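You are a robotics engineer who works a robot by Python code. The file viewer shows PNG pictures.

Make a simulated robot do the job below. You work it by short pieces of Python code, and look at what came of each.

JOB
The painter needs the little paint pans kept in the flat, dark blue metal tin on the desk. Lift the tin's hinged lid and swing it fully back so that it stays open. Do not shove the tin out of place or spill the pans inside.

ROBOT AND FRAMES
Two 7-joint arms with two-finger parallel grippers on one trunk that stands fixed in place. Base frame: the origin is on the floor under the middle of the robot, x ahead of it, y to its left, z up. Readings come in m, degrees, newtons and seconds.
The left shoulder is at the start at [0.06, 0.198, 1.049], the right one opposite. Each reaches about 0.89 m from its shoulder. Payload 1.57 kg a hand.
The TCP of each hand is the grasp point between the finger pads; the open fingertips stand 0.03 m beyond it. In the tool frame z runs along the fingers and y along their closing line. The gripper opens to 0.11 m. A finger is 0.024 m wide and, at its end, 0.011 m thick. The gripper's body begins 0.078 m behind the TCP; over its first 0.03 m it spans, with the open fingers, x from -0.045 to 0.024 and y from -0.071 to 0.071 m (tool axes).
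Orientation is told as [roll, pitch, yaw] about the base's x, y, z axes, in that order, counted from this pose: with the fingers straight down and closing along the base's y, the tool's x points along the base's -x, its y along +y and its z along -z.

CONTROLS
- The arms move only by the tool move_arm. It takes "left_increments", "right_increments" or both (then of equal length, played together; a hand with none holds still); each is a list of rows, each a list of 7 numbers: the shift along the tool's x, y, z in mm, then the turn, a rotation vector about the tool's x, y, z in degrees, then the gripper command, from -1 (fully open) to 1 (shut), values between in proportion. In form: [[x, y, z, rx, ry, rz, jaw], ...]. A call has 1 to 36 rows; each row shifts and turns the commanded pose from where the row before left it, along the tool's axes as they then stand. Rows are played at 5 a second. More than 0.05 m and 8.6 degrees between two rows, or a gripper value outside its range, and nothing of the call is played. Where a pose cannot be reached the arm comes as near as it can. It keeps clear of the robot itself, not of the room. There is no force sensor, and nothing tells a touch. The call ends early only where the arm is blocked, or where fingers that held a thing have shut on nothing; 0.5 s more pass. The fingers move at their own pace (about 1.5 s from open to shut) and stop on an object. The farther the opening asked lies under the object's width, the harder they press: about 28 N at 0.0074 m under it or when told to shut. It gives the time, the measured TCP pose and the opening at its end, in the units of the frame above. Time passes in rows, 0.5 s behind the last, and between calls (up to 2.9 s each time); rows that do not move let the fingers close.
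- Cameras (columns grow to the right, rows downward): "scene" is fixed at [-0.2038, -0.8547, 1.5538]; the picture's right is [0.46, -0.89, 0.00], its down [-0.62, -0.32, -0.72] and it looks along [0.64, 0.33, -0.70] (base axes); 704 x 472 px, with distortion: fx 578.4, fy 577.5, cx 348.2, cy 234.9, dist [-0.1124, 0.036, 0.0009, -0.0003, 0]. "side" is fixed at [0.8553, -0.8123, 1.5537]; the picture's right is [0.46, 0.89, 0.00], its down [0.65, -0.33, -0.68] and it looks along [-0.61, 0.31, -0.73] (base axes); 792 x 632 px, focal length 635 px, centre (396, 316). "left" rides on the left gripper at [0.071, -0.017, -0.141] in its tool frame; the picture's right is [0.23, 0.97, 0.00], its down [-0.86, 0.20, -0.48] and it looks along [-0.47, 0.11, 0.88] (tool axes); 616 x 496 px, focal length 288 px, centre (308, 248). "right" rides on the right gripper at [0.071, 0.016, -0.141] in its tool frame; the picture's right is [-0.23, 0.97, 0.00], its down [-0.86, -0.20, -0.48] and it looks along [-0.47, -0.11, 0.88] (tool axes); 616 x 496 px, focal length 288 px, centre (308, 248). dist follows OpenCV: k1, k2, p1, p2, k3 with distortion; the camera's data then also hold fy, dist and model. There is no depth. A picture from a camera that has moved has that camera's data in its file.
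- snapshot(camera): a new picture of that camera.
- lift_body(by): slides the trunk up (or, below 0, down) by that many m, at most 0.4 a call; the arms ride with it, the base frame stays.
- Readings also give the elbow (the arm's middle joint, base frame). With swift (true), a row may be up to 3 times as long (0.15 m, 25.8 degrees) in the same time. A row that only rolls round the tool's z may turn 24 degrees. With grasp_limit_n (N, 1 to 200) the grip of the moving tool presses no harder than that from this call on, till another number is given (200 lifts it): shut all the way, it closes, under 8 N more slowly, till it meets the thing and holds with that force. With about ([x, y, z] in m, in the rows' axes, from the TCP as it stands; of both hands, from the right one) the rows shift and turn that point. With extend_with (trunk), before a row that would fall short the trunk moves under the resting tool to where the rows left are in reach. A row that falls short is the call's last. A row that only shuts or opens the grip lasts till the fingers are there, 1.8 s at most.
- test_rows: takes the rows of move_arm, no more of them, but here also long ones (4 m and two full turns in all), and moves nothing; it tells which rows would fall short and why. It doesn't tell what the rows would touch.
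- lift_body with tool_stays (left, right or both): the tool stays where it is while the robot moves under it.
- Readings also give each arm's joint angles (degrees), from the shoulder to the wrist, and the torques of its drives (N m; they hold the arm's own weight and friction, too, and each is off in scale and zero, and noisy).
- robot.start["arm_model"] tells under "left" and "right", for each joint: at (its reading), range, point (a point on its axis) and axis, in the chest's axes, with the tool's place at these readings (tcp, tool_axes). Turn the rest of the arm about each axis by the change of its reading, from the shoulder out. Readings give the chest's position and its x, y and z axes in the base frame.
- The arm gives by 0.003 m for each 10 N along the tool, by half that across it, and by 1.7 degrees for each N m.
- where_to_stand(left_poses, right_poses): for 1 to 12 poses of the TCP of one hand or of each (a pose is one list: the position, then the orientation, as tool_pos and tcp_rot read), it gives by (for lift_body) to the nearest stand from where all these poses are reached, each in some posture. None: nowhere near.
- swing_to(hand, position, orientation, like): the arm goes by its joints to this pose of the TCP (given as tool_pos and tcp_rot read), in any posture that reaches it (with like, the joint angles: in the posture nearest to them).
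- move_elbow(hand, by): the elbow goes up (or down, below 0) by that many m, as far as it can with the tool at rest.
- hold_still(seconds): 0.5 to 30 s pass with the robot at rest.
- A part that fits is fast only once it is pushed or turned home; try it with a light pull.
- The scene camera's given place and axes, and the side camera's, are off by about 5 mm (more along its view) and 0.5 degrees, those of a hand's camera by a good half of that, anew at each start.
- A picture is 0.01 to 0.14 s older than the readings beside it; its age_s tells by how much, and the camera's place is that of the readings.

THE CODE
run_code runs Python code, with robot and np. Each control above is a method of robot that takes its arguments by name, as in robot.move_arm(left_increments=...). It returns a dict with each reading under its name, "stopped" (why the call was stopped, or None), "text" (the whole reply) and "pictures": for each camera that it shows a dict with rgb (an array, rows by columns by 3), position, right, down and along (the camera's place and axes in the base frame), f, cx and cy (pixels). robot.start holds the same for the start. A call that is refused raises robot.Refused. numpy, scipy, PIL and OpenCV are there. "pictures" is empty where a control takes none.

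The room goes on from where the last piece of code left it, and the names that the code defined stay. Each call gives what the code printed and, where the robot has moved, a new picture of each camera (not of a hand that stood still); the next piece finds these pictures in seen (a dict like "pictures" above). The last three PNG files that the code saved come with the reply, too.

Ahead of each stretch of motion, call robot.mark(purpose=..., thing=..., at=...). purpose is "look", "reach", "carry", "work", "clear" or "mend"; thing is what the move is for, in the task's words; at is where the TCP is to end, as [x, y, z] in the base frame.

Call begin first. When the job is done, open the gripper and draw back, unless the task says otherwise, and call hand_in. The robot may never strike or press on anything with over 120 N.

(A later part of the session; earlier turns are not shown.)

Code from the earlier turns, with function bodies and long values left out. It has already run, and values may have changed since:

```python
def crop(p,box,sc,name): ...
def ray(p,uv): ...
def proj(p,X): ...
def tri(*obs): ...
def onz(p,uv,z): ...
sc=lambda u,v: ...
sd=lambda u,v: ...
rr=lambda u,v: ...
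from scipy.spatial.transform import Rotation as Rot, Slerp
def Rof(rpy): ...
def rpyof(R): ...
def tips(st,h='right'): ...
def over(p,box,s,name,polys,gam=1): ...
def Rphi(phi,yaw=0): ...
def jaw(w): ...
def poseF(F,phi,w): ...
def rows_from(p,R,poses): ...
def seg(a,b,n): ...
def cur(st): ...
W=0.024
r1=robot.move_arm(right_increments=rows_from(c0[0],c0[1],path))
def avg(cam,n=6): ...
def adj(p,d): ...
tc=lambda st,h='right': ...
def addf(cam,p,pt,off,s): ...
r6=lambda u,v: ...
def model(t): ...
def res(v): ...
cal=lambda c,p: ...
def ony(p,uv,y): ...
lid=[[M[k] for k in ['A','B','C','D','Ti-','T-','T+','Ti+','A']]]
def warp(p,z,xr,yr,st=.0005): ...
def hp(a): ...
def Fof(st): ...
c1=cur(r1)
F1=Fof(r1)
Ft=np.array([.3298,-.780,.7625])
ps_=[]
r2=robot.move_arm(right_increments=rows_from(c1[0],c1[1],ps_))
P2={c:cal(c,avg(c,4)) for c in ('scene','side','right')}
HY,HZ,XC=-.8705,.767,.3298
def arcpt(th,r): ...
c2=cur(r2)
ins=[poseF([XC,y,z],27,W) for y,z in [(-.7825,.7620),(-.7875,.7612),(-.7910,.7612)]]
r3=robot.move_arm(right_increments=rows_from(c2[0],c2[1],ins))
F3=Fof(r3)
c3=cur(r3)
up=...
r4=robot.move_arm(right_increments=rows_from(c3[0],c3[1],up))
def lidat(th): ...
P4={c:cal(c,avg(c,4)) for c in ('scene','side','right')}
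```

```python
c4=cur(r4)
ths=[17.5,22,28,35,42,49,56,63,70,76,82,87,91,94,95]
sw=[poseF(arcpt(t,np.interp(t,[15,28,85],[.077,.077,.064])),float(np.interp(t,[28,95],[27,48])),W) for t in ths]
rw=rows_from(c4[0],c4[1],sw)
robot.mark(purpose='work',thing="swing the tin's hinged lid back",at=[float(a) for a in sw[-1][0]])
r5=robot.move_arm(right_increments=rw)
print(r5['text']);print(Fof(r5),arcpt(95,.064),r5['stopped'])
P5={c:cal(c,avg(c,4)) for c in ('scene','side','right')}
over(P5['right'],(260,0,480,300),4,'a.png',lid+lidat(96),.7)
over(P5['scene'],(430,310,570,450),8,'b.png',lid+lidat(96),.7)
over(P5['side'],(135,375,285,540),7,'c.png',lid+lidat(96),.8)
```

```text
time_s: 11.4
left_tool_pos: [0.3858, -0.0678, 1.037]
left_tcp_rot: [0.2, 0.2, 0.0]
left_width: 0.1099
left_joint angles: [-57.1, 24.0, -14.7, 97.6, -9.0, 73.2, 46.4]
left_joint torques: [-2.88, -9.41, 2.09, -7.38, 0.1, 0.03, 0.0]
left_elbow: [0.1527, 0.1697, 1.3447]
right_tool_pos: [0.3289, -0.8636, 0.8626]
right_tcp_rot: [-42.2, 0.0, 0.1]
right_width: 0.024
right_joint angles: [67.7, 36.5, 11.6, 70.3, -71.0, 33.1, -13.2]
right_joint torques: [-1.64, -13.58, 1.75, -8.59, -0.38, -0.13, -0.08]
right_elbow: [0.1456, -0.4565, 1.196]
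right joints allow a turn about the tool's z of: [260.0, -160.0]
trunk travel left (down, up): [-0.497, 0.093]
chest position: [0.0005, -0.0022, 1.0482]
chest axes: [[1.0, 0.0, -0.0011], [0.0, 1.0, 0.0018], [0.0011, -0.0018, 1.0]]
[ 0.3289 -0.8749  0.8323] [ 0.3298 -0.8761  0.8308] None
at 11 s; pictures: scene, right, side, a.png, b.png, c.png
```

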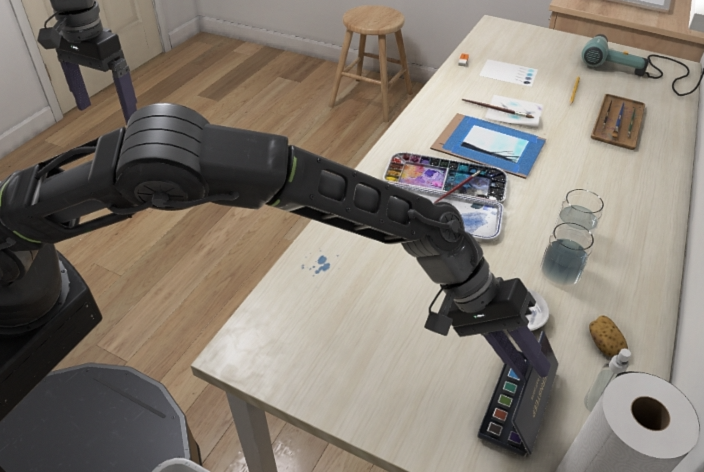

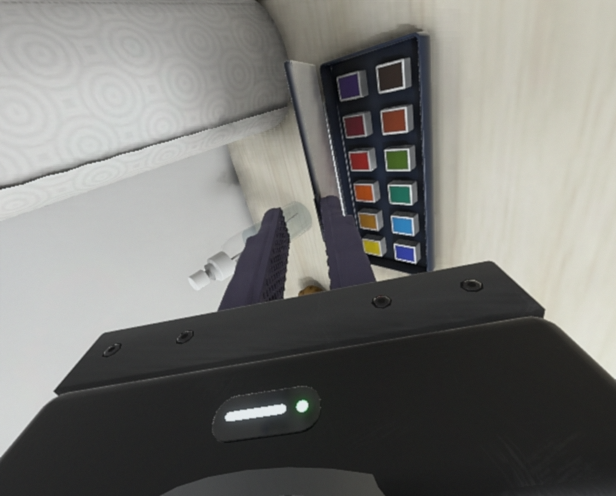

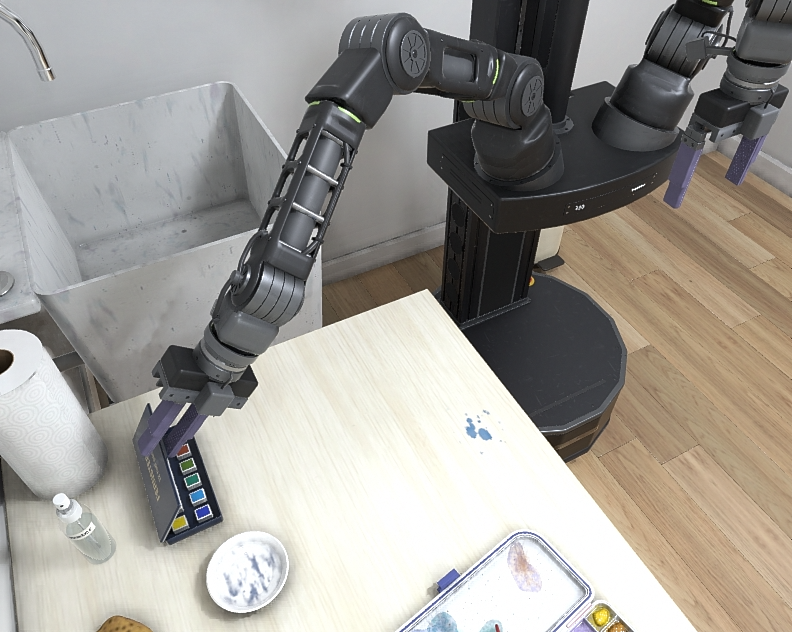

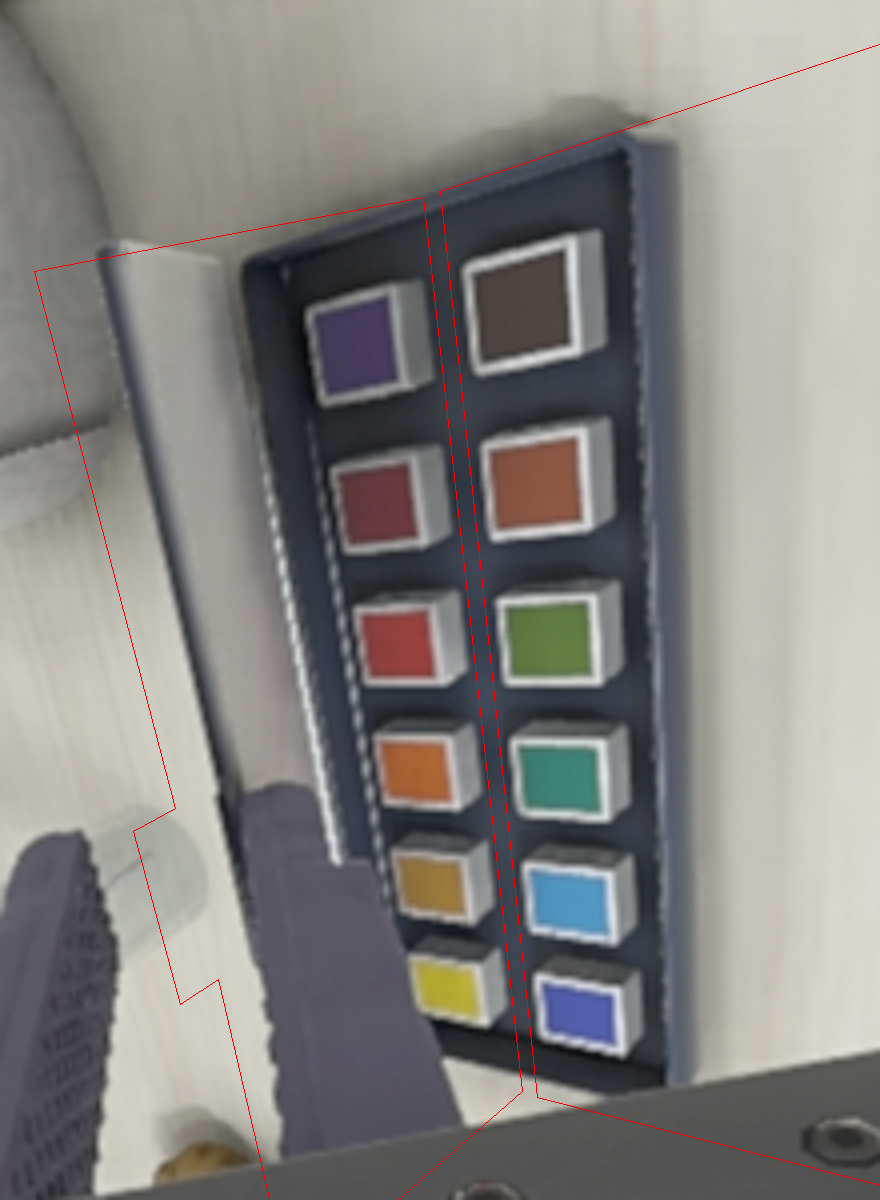

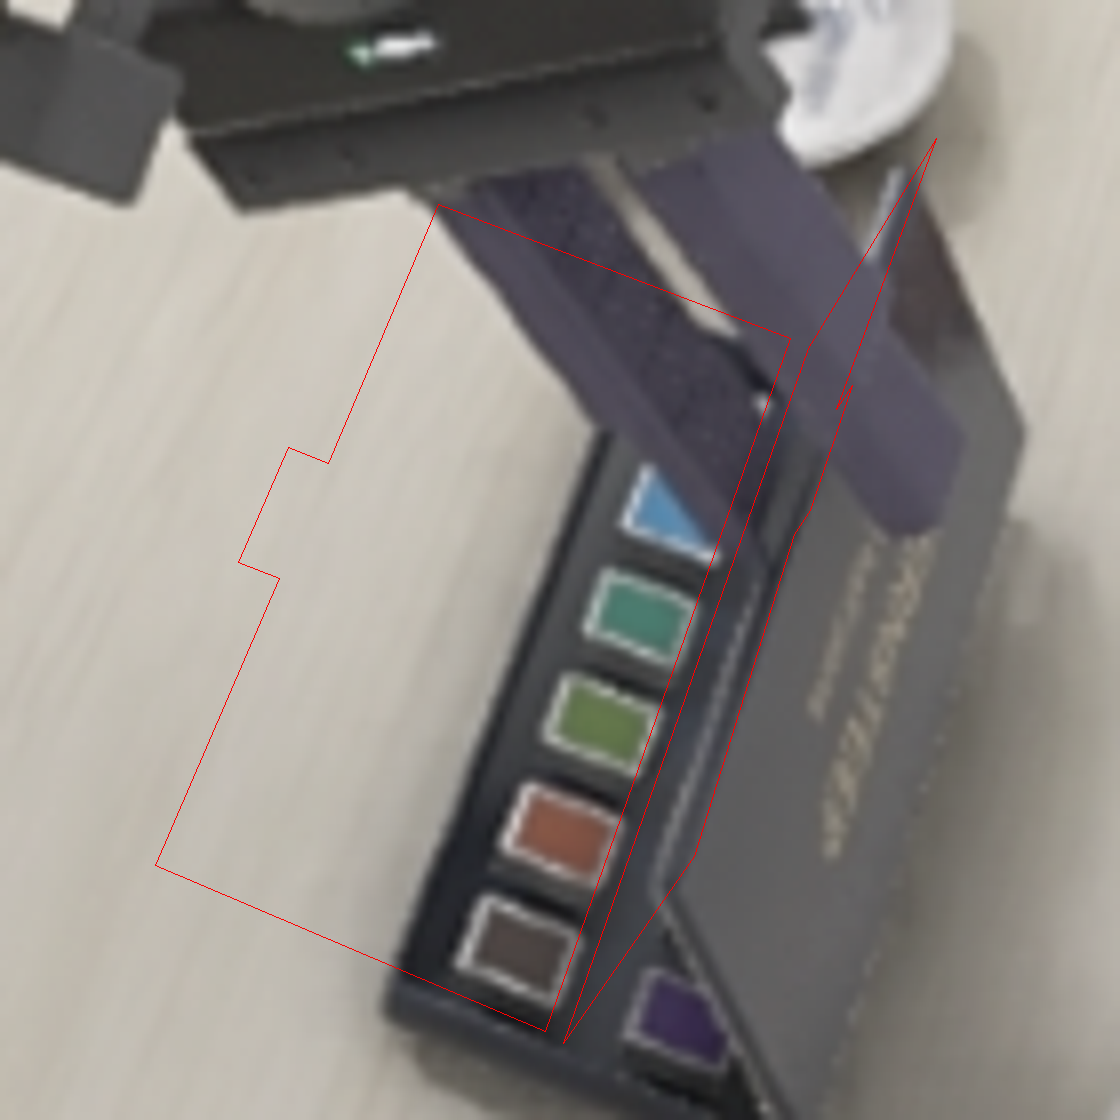

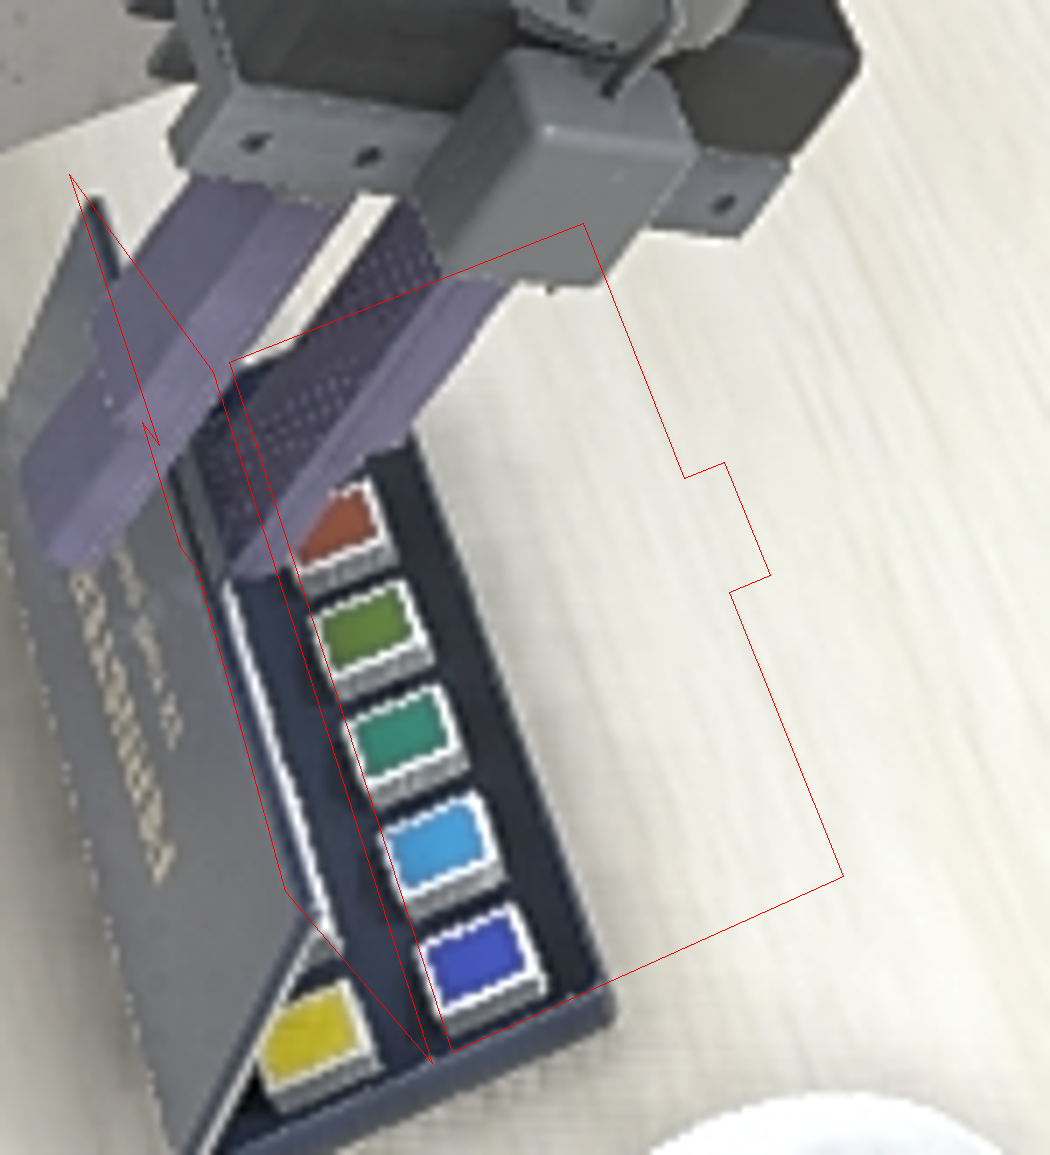

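```python
over(P5['right'],(260,160,380,280),9,'a.png',[],.6)
over(P5['scene'],(465,320,585,470),8,'b.png',[],.6)
over(P5['side'],(115,390,245,555),7,'c.png',[],.8)
```

```text
at 11 s; pictures: a.png, b.png, c.png
```

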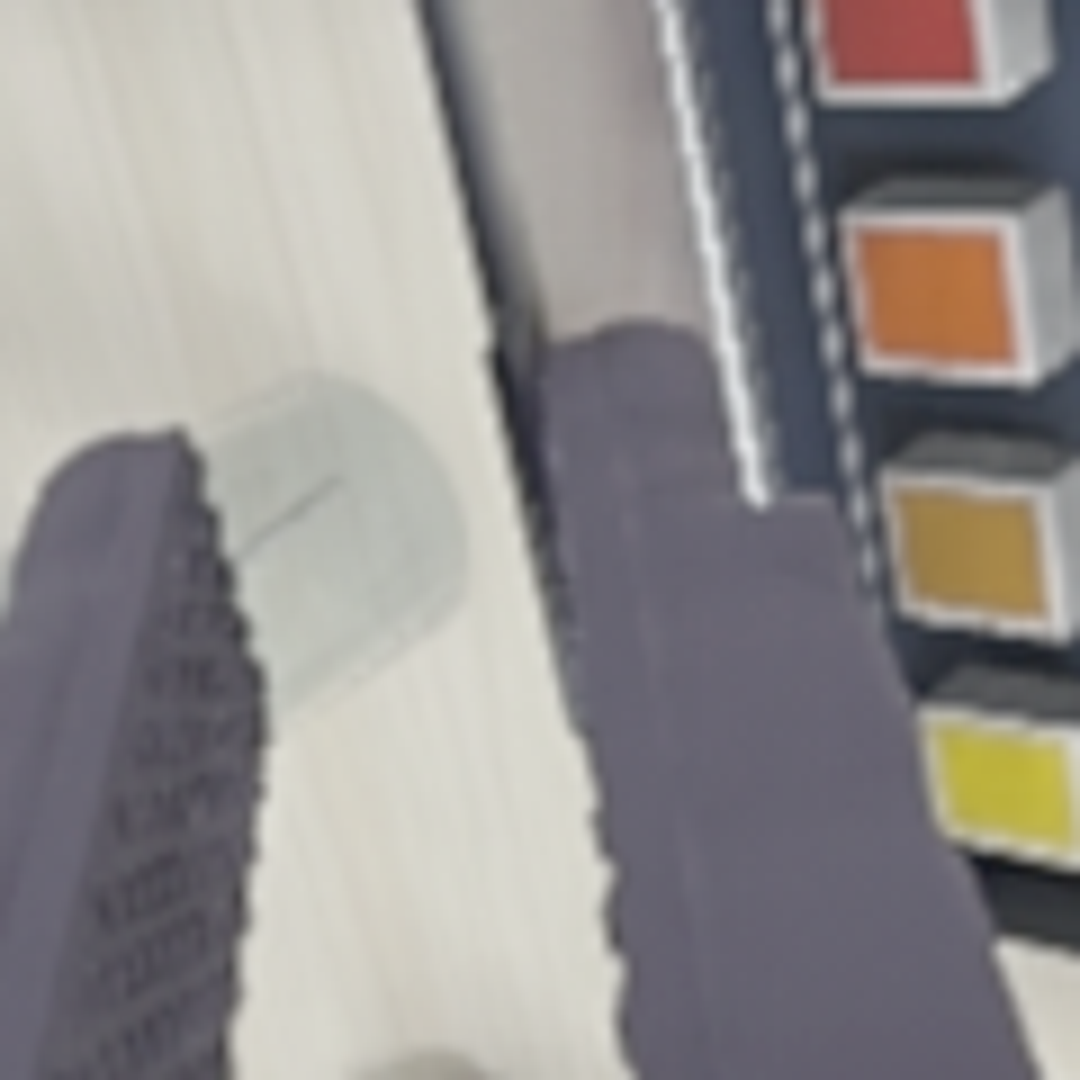

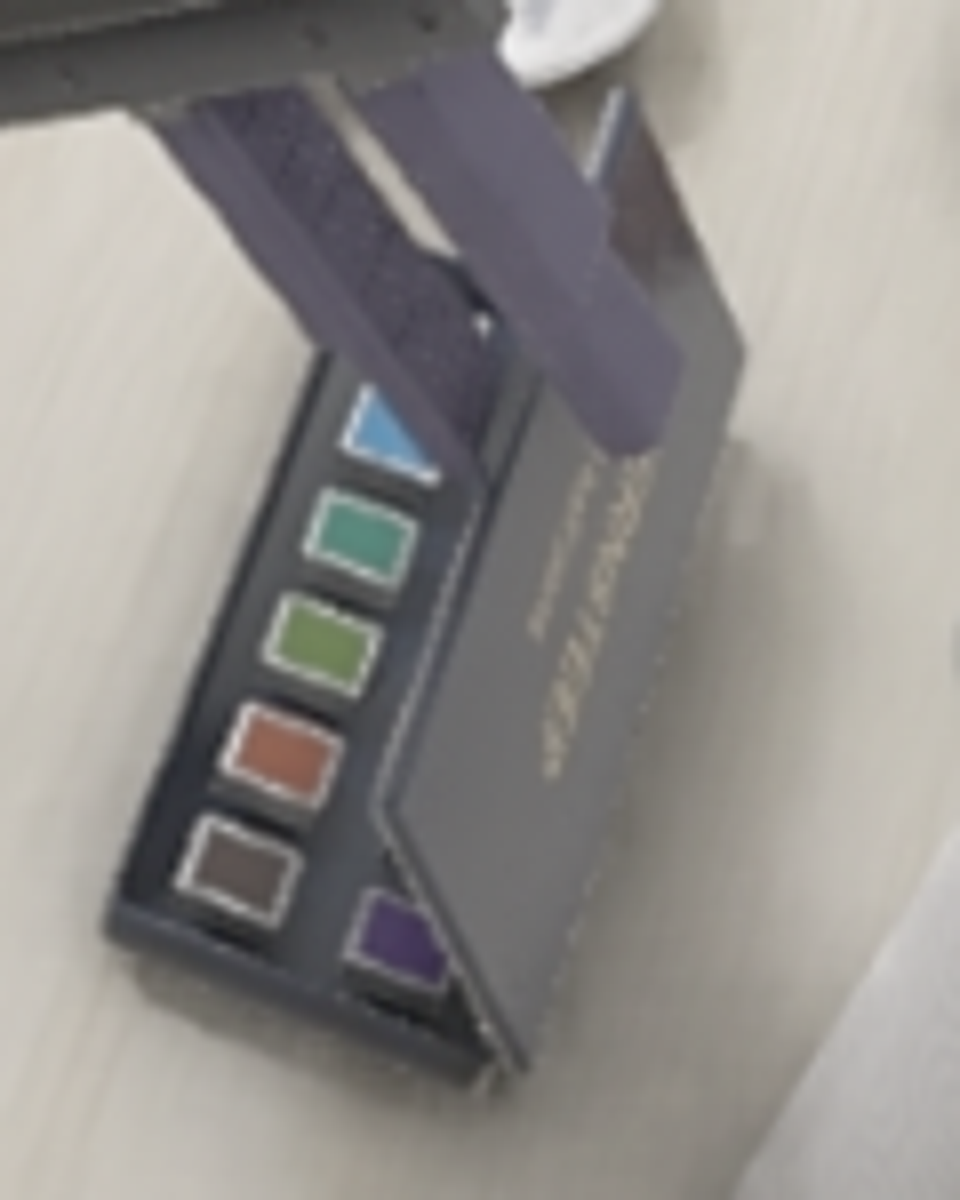

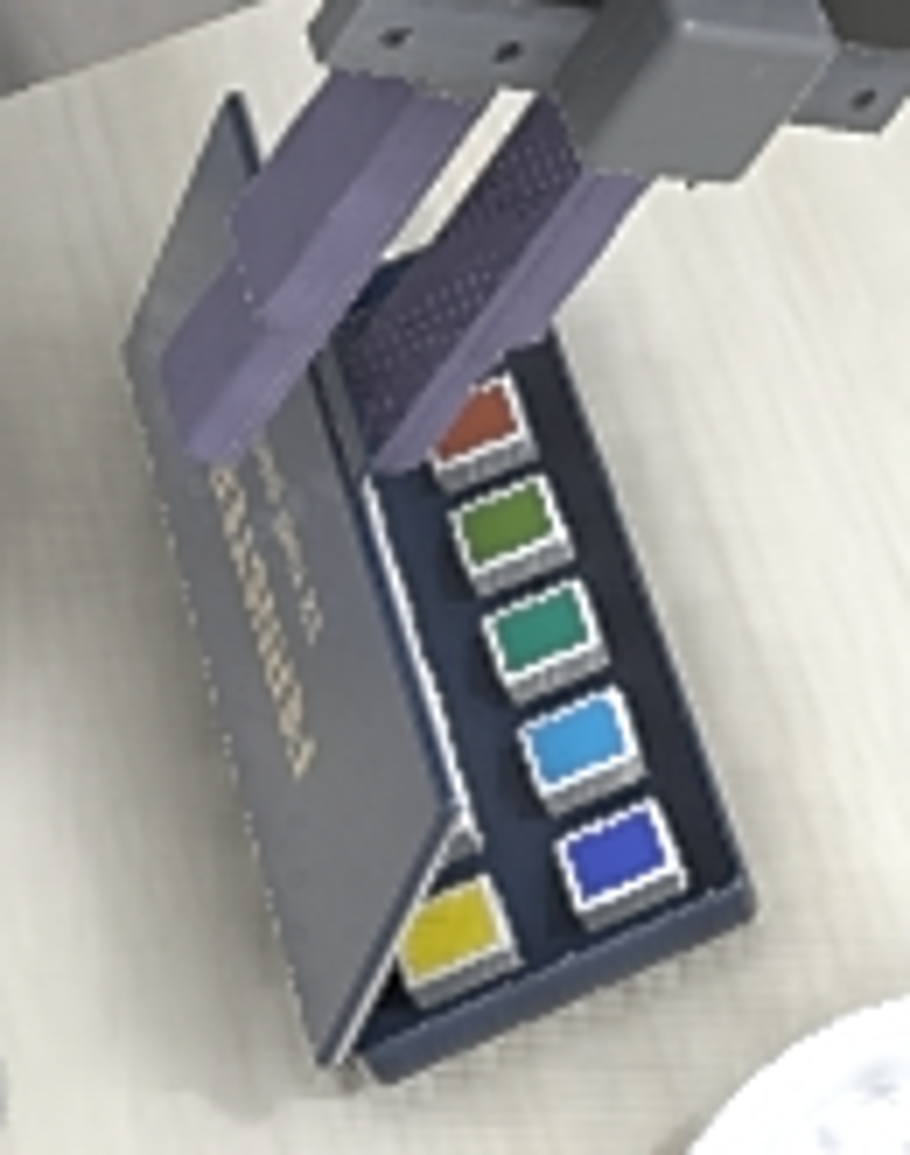

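```python
C_=lambda box,s:(lambda u,v:(box[0]+u/s-.5,box[1]+v/s-.5))
s8=C_((465,320),8);d7=C_((115,390),7);q4=C_((260,0),4)
o5={'A':[('scene',s8(632,90)),('side',d7(446,806))],'B':[('scene',s8(747,352)),('side',d7(314,1059))],
'C':[('scene',s8(530,1062)),('side',d7(123,349))],'D':[('scene',s8(396,812)),('side',d7(226,92)),('right',q4(97,252))]}
Y={}
for k,o in o5.items():
    Y[k],e=tri(*[(P5[c],uv) for c,uv in o]);print(k,Y[k],np.round(e,4))
for a,b in ['AB','DC']:
    d=Y[a]-Y[b];print(np.linalg.norm(d),np.degrees(np.arctan2(d[2],d[1])))
print('base front -x',tri((P5['scene'],s8(108,897)),(P5['right'],q4(633,131))))
print('base front +x',tri((P5['side'],d7(752,880)),(P5['right'],q4(675,1090))))
print('base rear -x',tri((P5['scene'],s8(490,1052)),(P5['right'],q4(240,260))))
print('F',Fof(r5))
mid=(Y['A']+Y['D'])/2;u=mid-(Y['B']+Y['C'])/2;u/=np.linalg.norm(u);n=np.array([0,-u[2],u[1]])
print('F from front edge: along',(Fof(r5)-mid)@u,'normal',(Fof(r5)-mid)@n)
over(P5['right'],(275,45,345,115),14,'a.png',[],.7)
```

```text
A [ 0.4136 -0.8791  0.8335] [0.0004 0.0004]
B [ 0.413  -0.9189  0.7705] [0.0006 0.0006]
C [ 0.245  -0.9189  0.7704] [0.0003 0.0003]
D [ 0.2437 -0.8801  0.833 ] [0.0003 0.0004 0.0005]
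0.07448586011798336 57.731007220594414
0.07364893182449704 58.22450486587548
base front -x (array([ 0.2451, -0.8402,  0.7659]), [np.float64(0.0005494219753949304), np.float64(0.000549421975394783)])
base front +x (array([ 0.4104, -0.8404,  0.7611]), [np.float64(0.0013532385209331901), np.float64(0.0013532385209331429)])
base rear -x (array([ 0.2454, -0.9117,  0.7671]), [np.float64(0.00015532254775711636), np.float64(0.00015532254775712267)])
F [ 0.3289 -0.8749  0.8323]
F from front edge: along 0.0017031641947284168 normal -0.0045328838192944575
at 11 s; pictures: a.png
```

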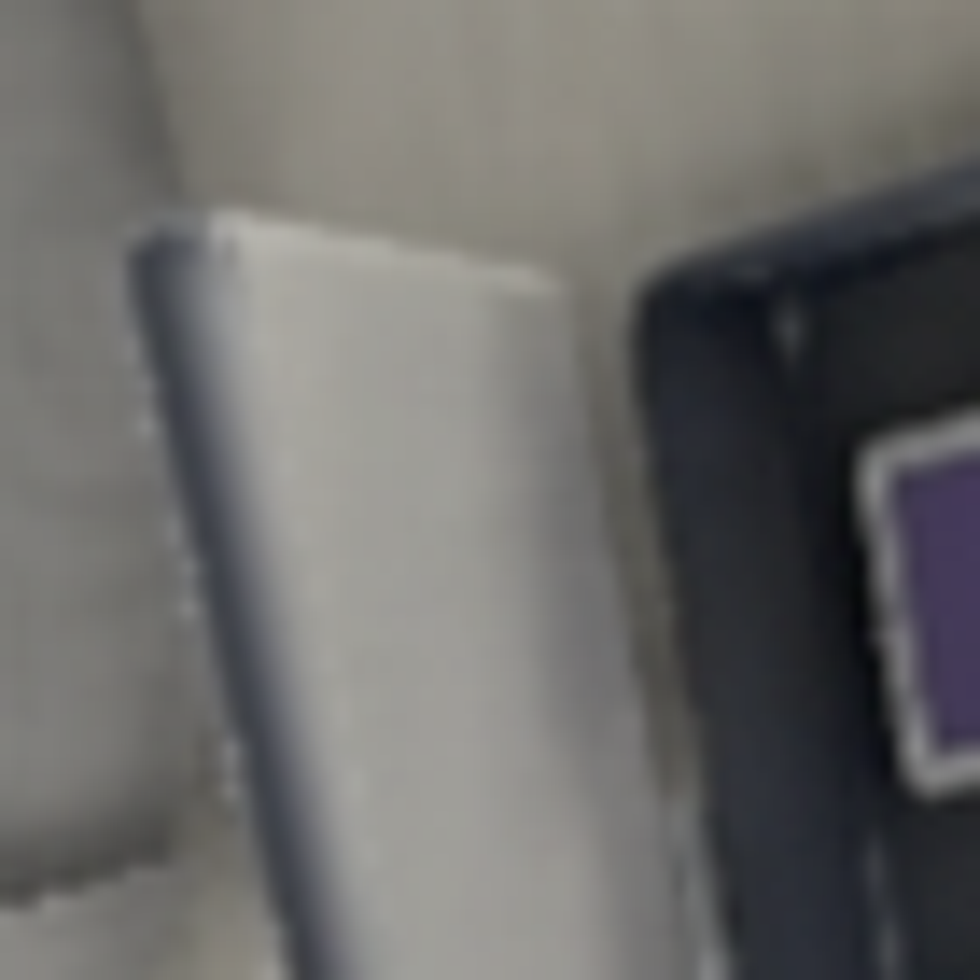

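```python
HY,HZ=-.8712,.7668
c5=cur(r5);F5=Fof(r5)
u58=np.array([0,np.cos(np.radians(58)),np.sin(np.radians(58))])
Fp=F5+u58*.0003
pin=[poseF(F5+(Fp-F5)*t,47.8+10.2*t,w) for t,w in [(.15,.021),(.45,.017),(.75,.013),(.95,.009),(1,.005),(1,.002)]]
rw=rows_from(c5[0],c5[1],pin)
for r_,w in zip(rw,[.018,.013,.008,0,0,0]): r_[6]=jaw(w)
rw.append([0,0,0,0,0,0,1.])
t=robot.test_rows(right_increments=rw)['text'];print(t)
if 'every row' in t:
    robot.mark(purpose='mend',thing="pinch the lid's tab to draw the tin back into place",at=[float(a) for a in pin[-1][0]])
    r6_=robot.move_arm(right_increments=rw,grasp_limit_n=12)
    print(r6_['text'],Fof(r6_),Fp,pin[-1][0])
    def lidat(th,dy=0):
        R=Rot.from_euler('x',th,degrees=True).as_matrix();H=np.array([0,HY,HZ]);return [[H+R@(q-H)+[0,dy,0] for q in lid[0]]]
    def base(dy=0): return [[np.array([x,y+dy,.7655]) for x,y in [(.2455,-.7937),(.414,-.7934),(.414,-.868),(.2455,-.8683),(.2455,-.7937)]]]
    def look(th,dy=0):
        Q={c:cal(c,avg(c,3)) for c in ('scene','side','right')}
        L=base(dy)+lidat(th,dy)
        over(Q['right'],(220,0,500,300),4,'a.png',L,.7)
        over(Q['scene'],(430,310,590,470),7,'b.png',L,.7)
        over(Q['side'],(105,375,275,555),6,'c.png',L,.8)
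        return Q
    P6=look(58,-.047)
```

```text
every row is in reach
time_s: 13.5
left_tool_pos: [0.3859, -0.0679, 1.037]
left_tcp_rot: [0.2, 0.2, 0.0]
left_width: 0.1099
left_joint angles: [-57.0, 23.9, -14.8, 97.6, -9.0, 73.2, 46.4]
left_joint torques: [-2.79, -10.01, 2.13, -6.97, 0.07, 0.0, -0.01]
left_elbow: [0.1527, 0.1697, 1.3447]
right_tool_pos: [0.3283, -0.8609, 0.8585]
right_tcp_rot: [-32.0, -0.3, 0.1]
right_width: 0.0016
right_joint angles: [72.9, 41.0, 21.3, 59.2, -55.1, 43.6, -34.0]
right_joint torques: [-2.55, -14.16, 2.75, -9.27, -0.35, -0.53, 0.01]
right_elbow: [0.1399, -0.4739, 1.1725]
right joints allow a turn about the tool's z of: [250.0, -140.0]
trunk travel left (down, up): [-0.497, 0.093]
chest position: [0.0005, -0.0025, 1.0482]
chest axes: [[1.0, 0.0, -0.0011], [0.0, 1.0, 0.002], [0.0011, -0.002, 1.0]] [ 0.3285 -0.8761  0.8326] [ 0.3289 -0.8747  0.8326] [ 0.3289 -0.8597  0.8585]
at 14 s; pictures: scene, right, side, a.png, b.png, c.png
```

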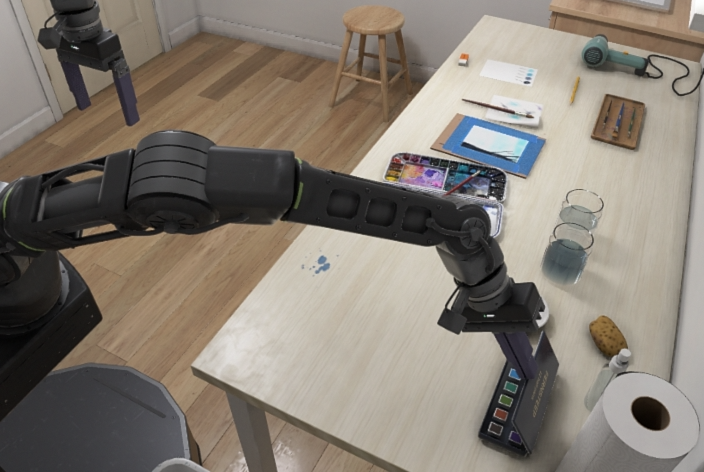

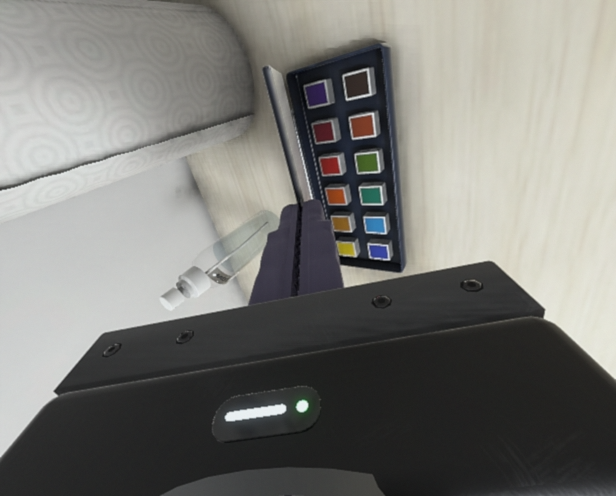

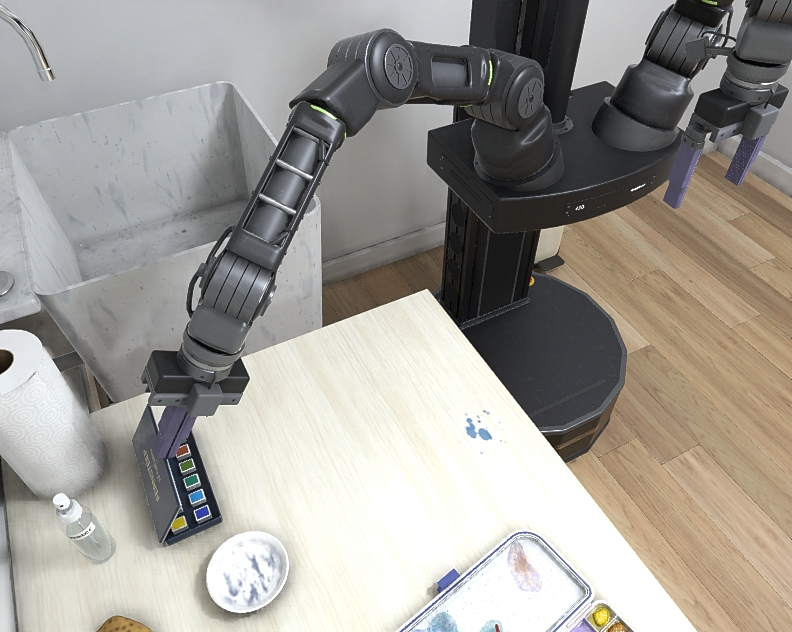

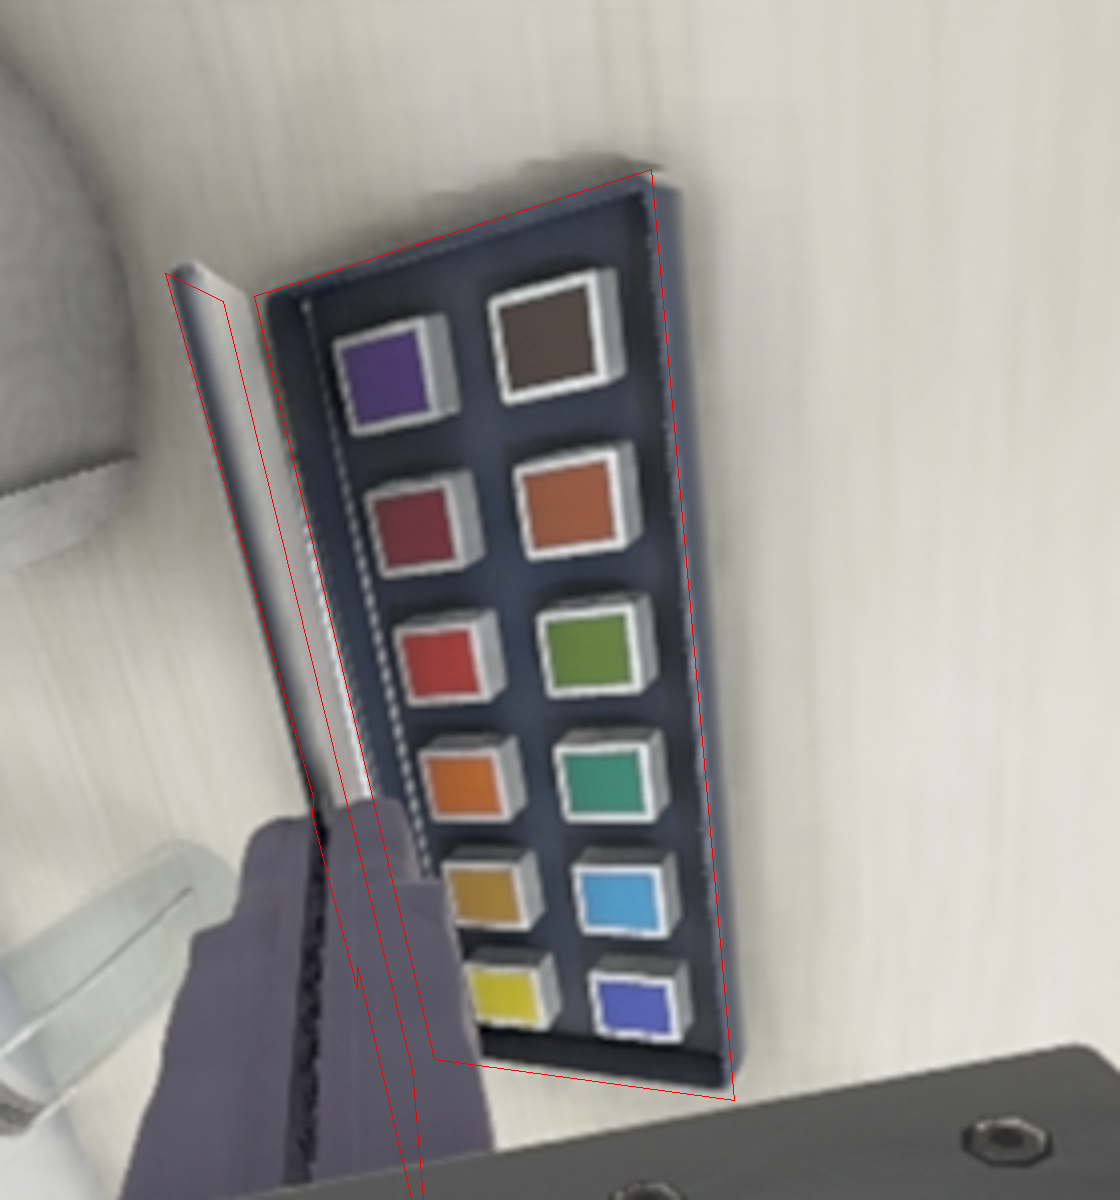

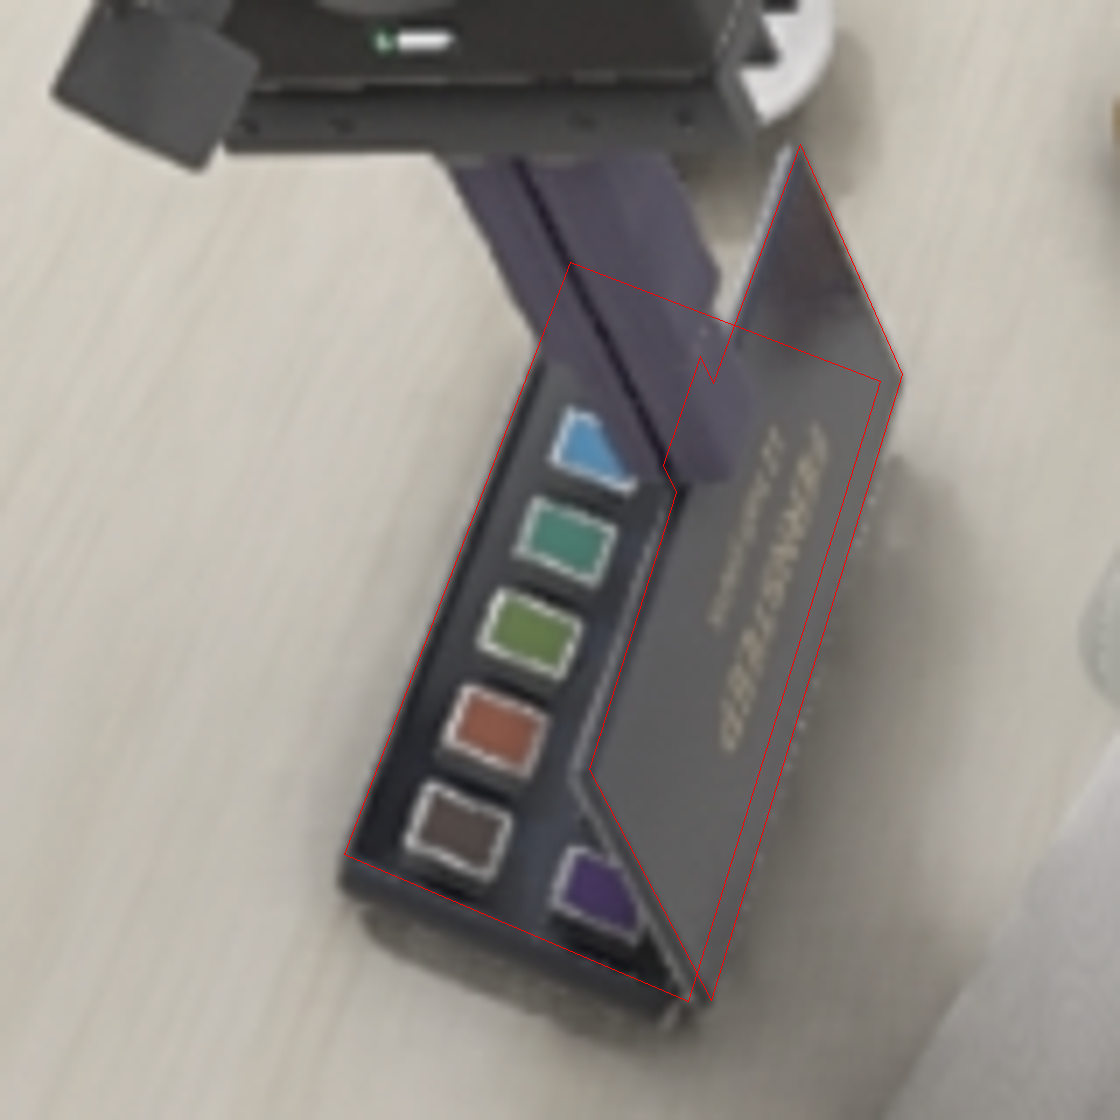

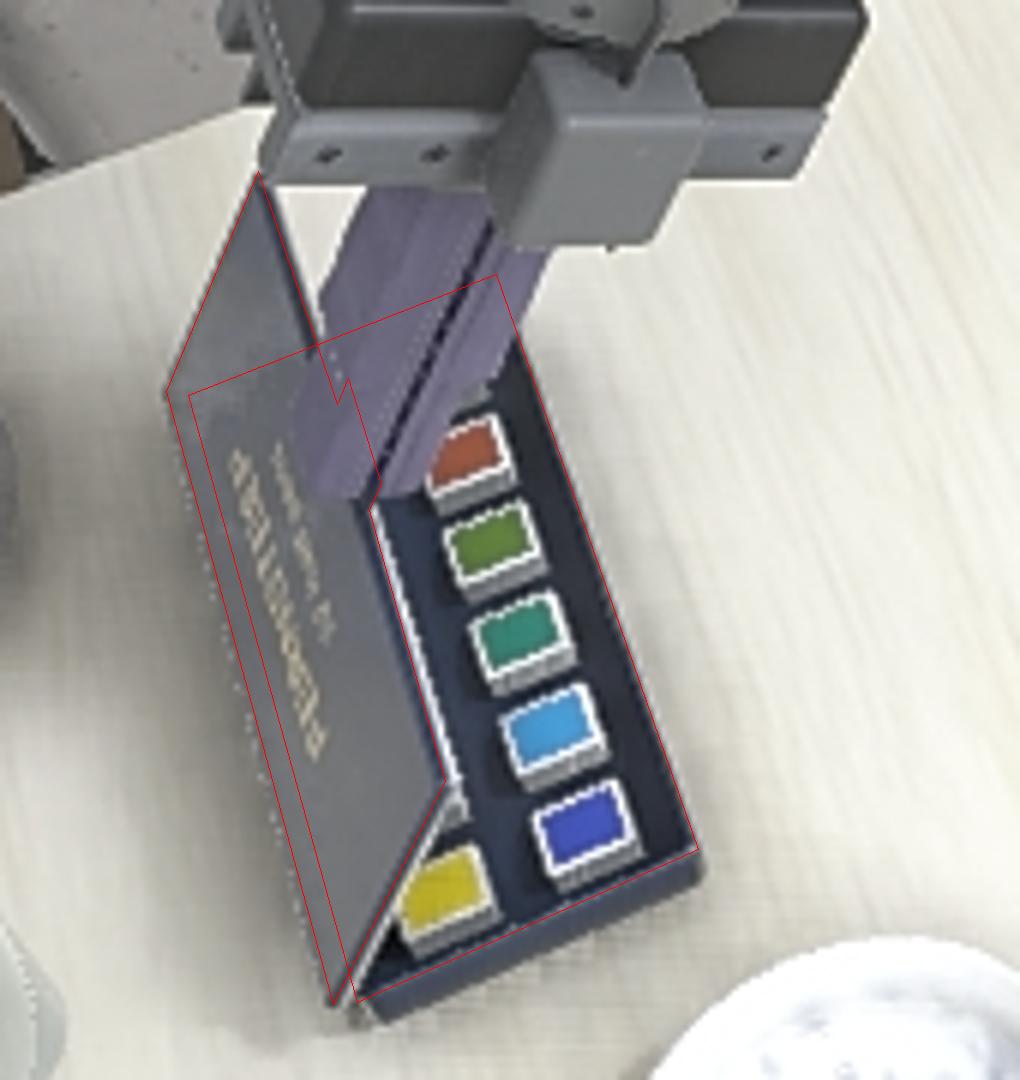

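```python
c6=cur(r6_)
bk=[]
for i in range(1,11):
    t=i/10;s=t*t*(3-2*t)
    bk.append((c6[0]+np.array([.0005*s,.0478*s,.0012*min(1,i/2)*min(1,(10-i)/3)+.0003*t]),c6[1],0))
robot.mark(purpose='mend',thing="slide the tin back into its place by the lid's tab",at=[float(a) for a in bk[-1][0]])
r7=robot.move_arm(right_increments=rows_from(c6[0],c6[1],bk))
print(r7['right_tool_pos'],r7['right_tcp_rot'],r7['right_width'],r7['stopped'],Fof(r7),bk[-1][0])
P7=look(58,0)
```

```text
[0.3289, -0.8137, 0.8585] [-32.0, -0.3, 0.1] 0.0017 None [ 0.3291 -0.8289  0.8326] [ 0.3288 -0.8131  0.8588]
at 16 s; pictures: scene, right, side, a.png, b.png, c.png
```

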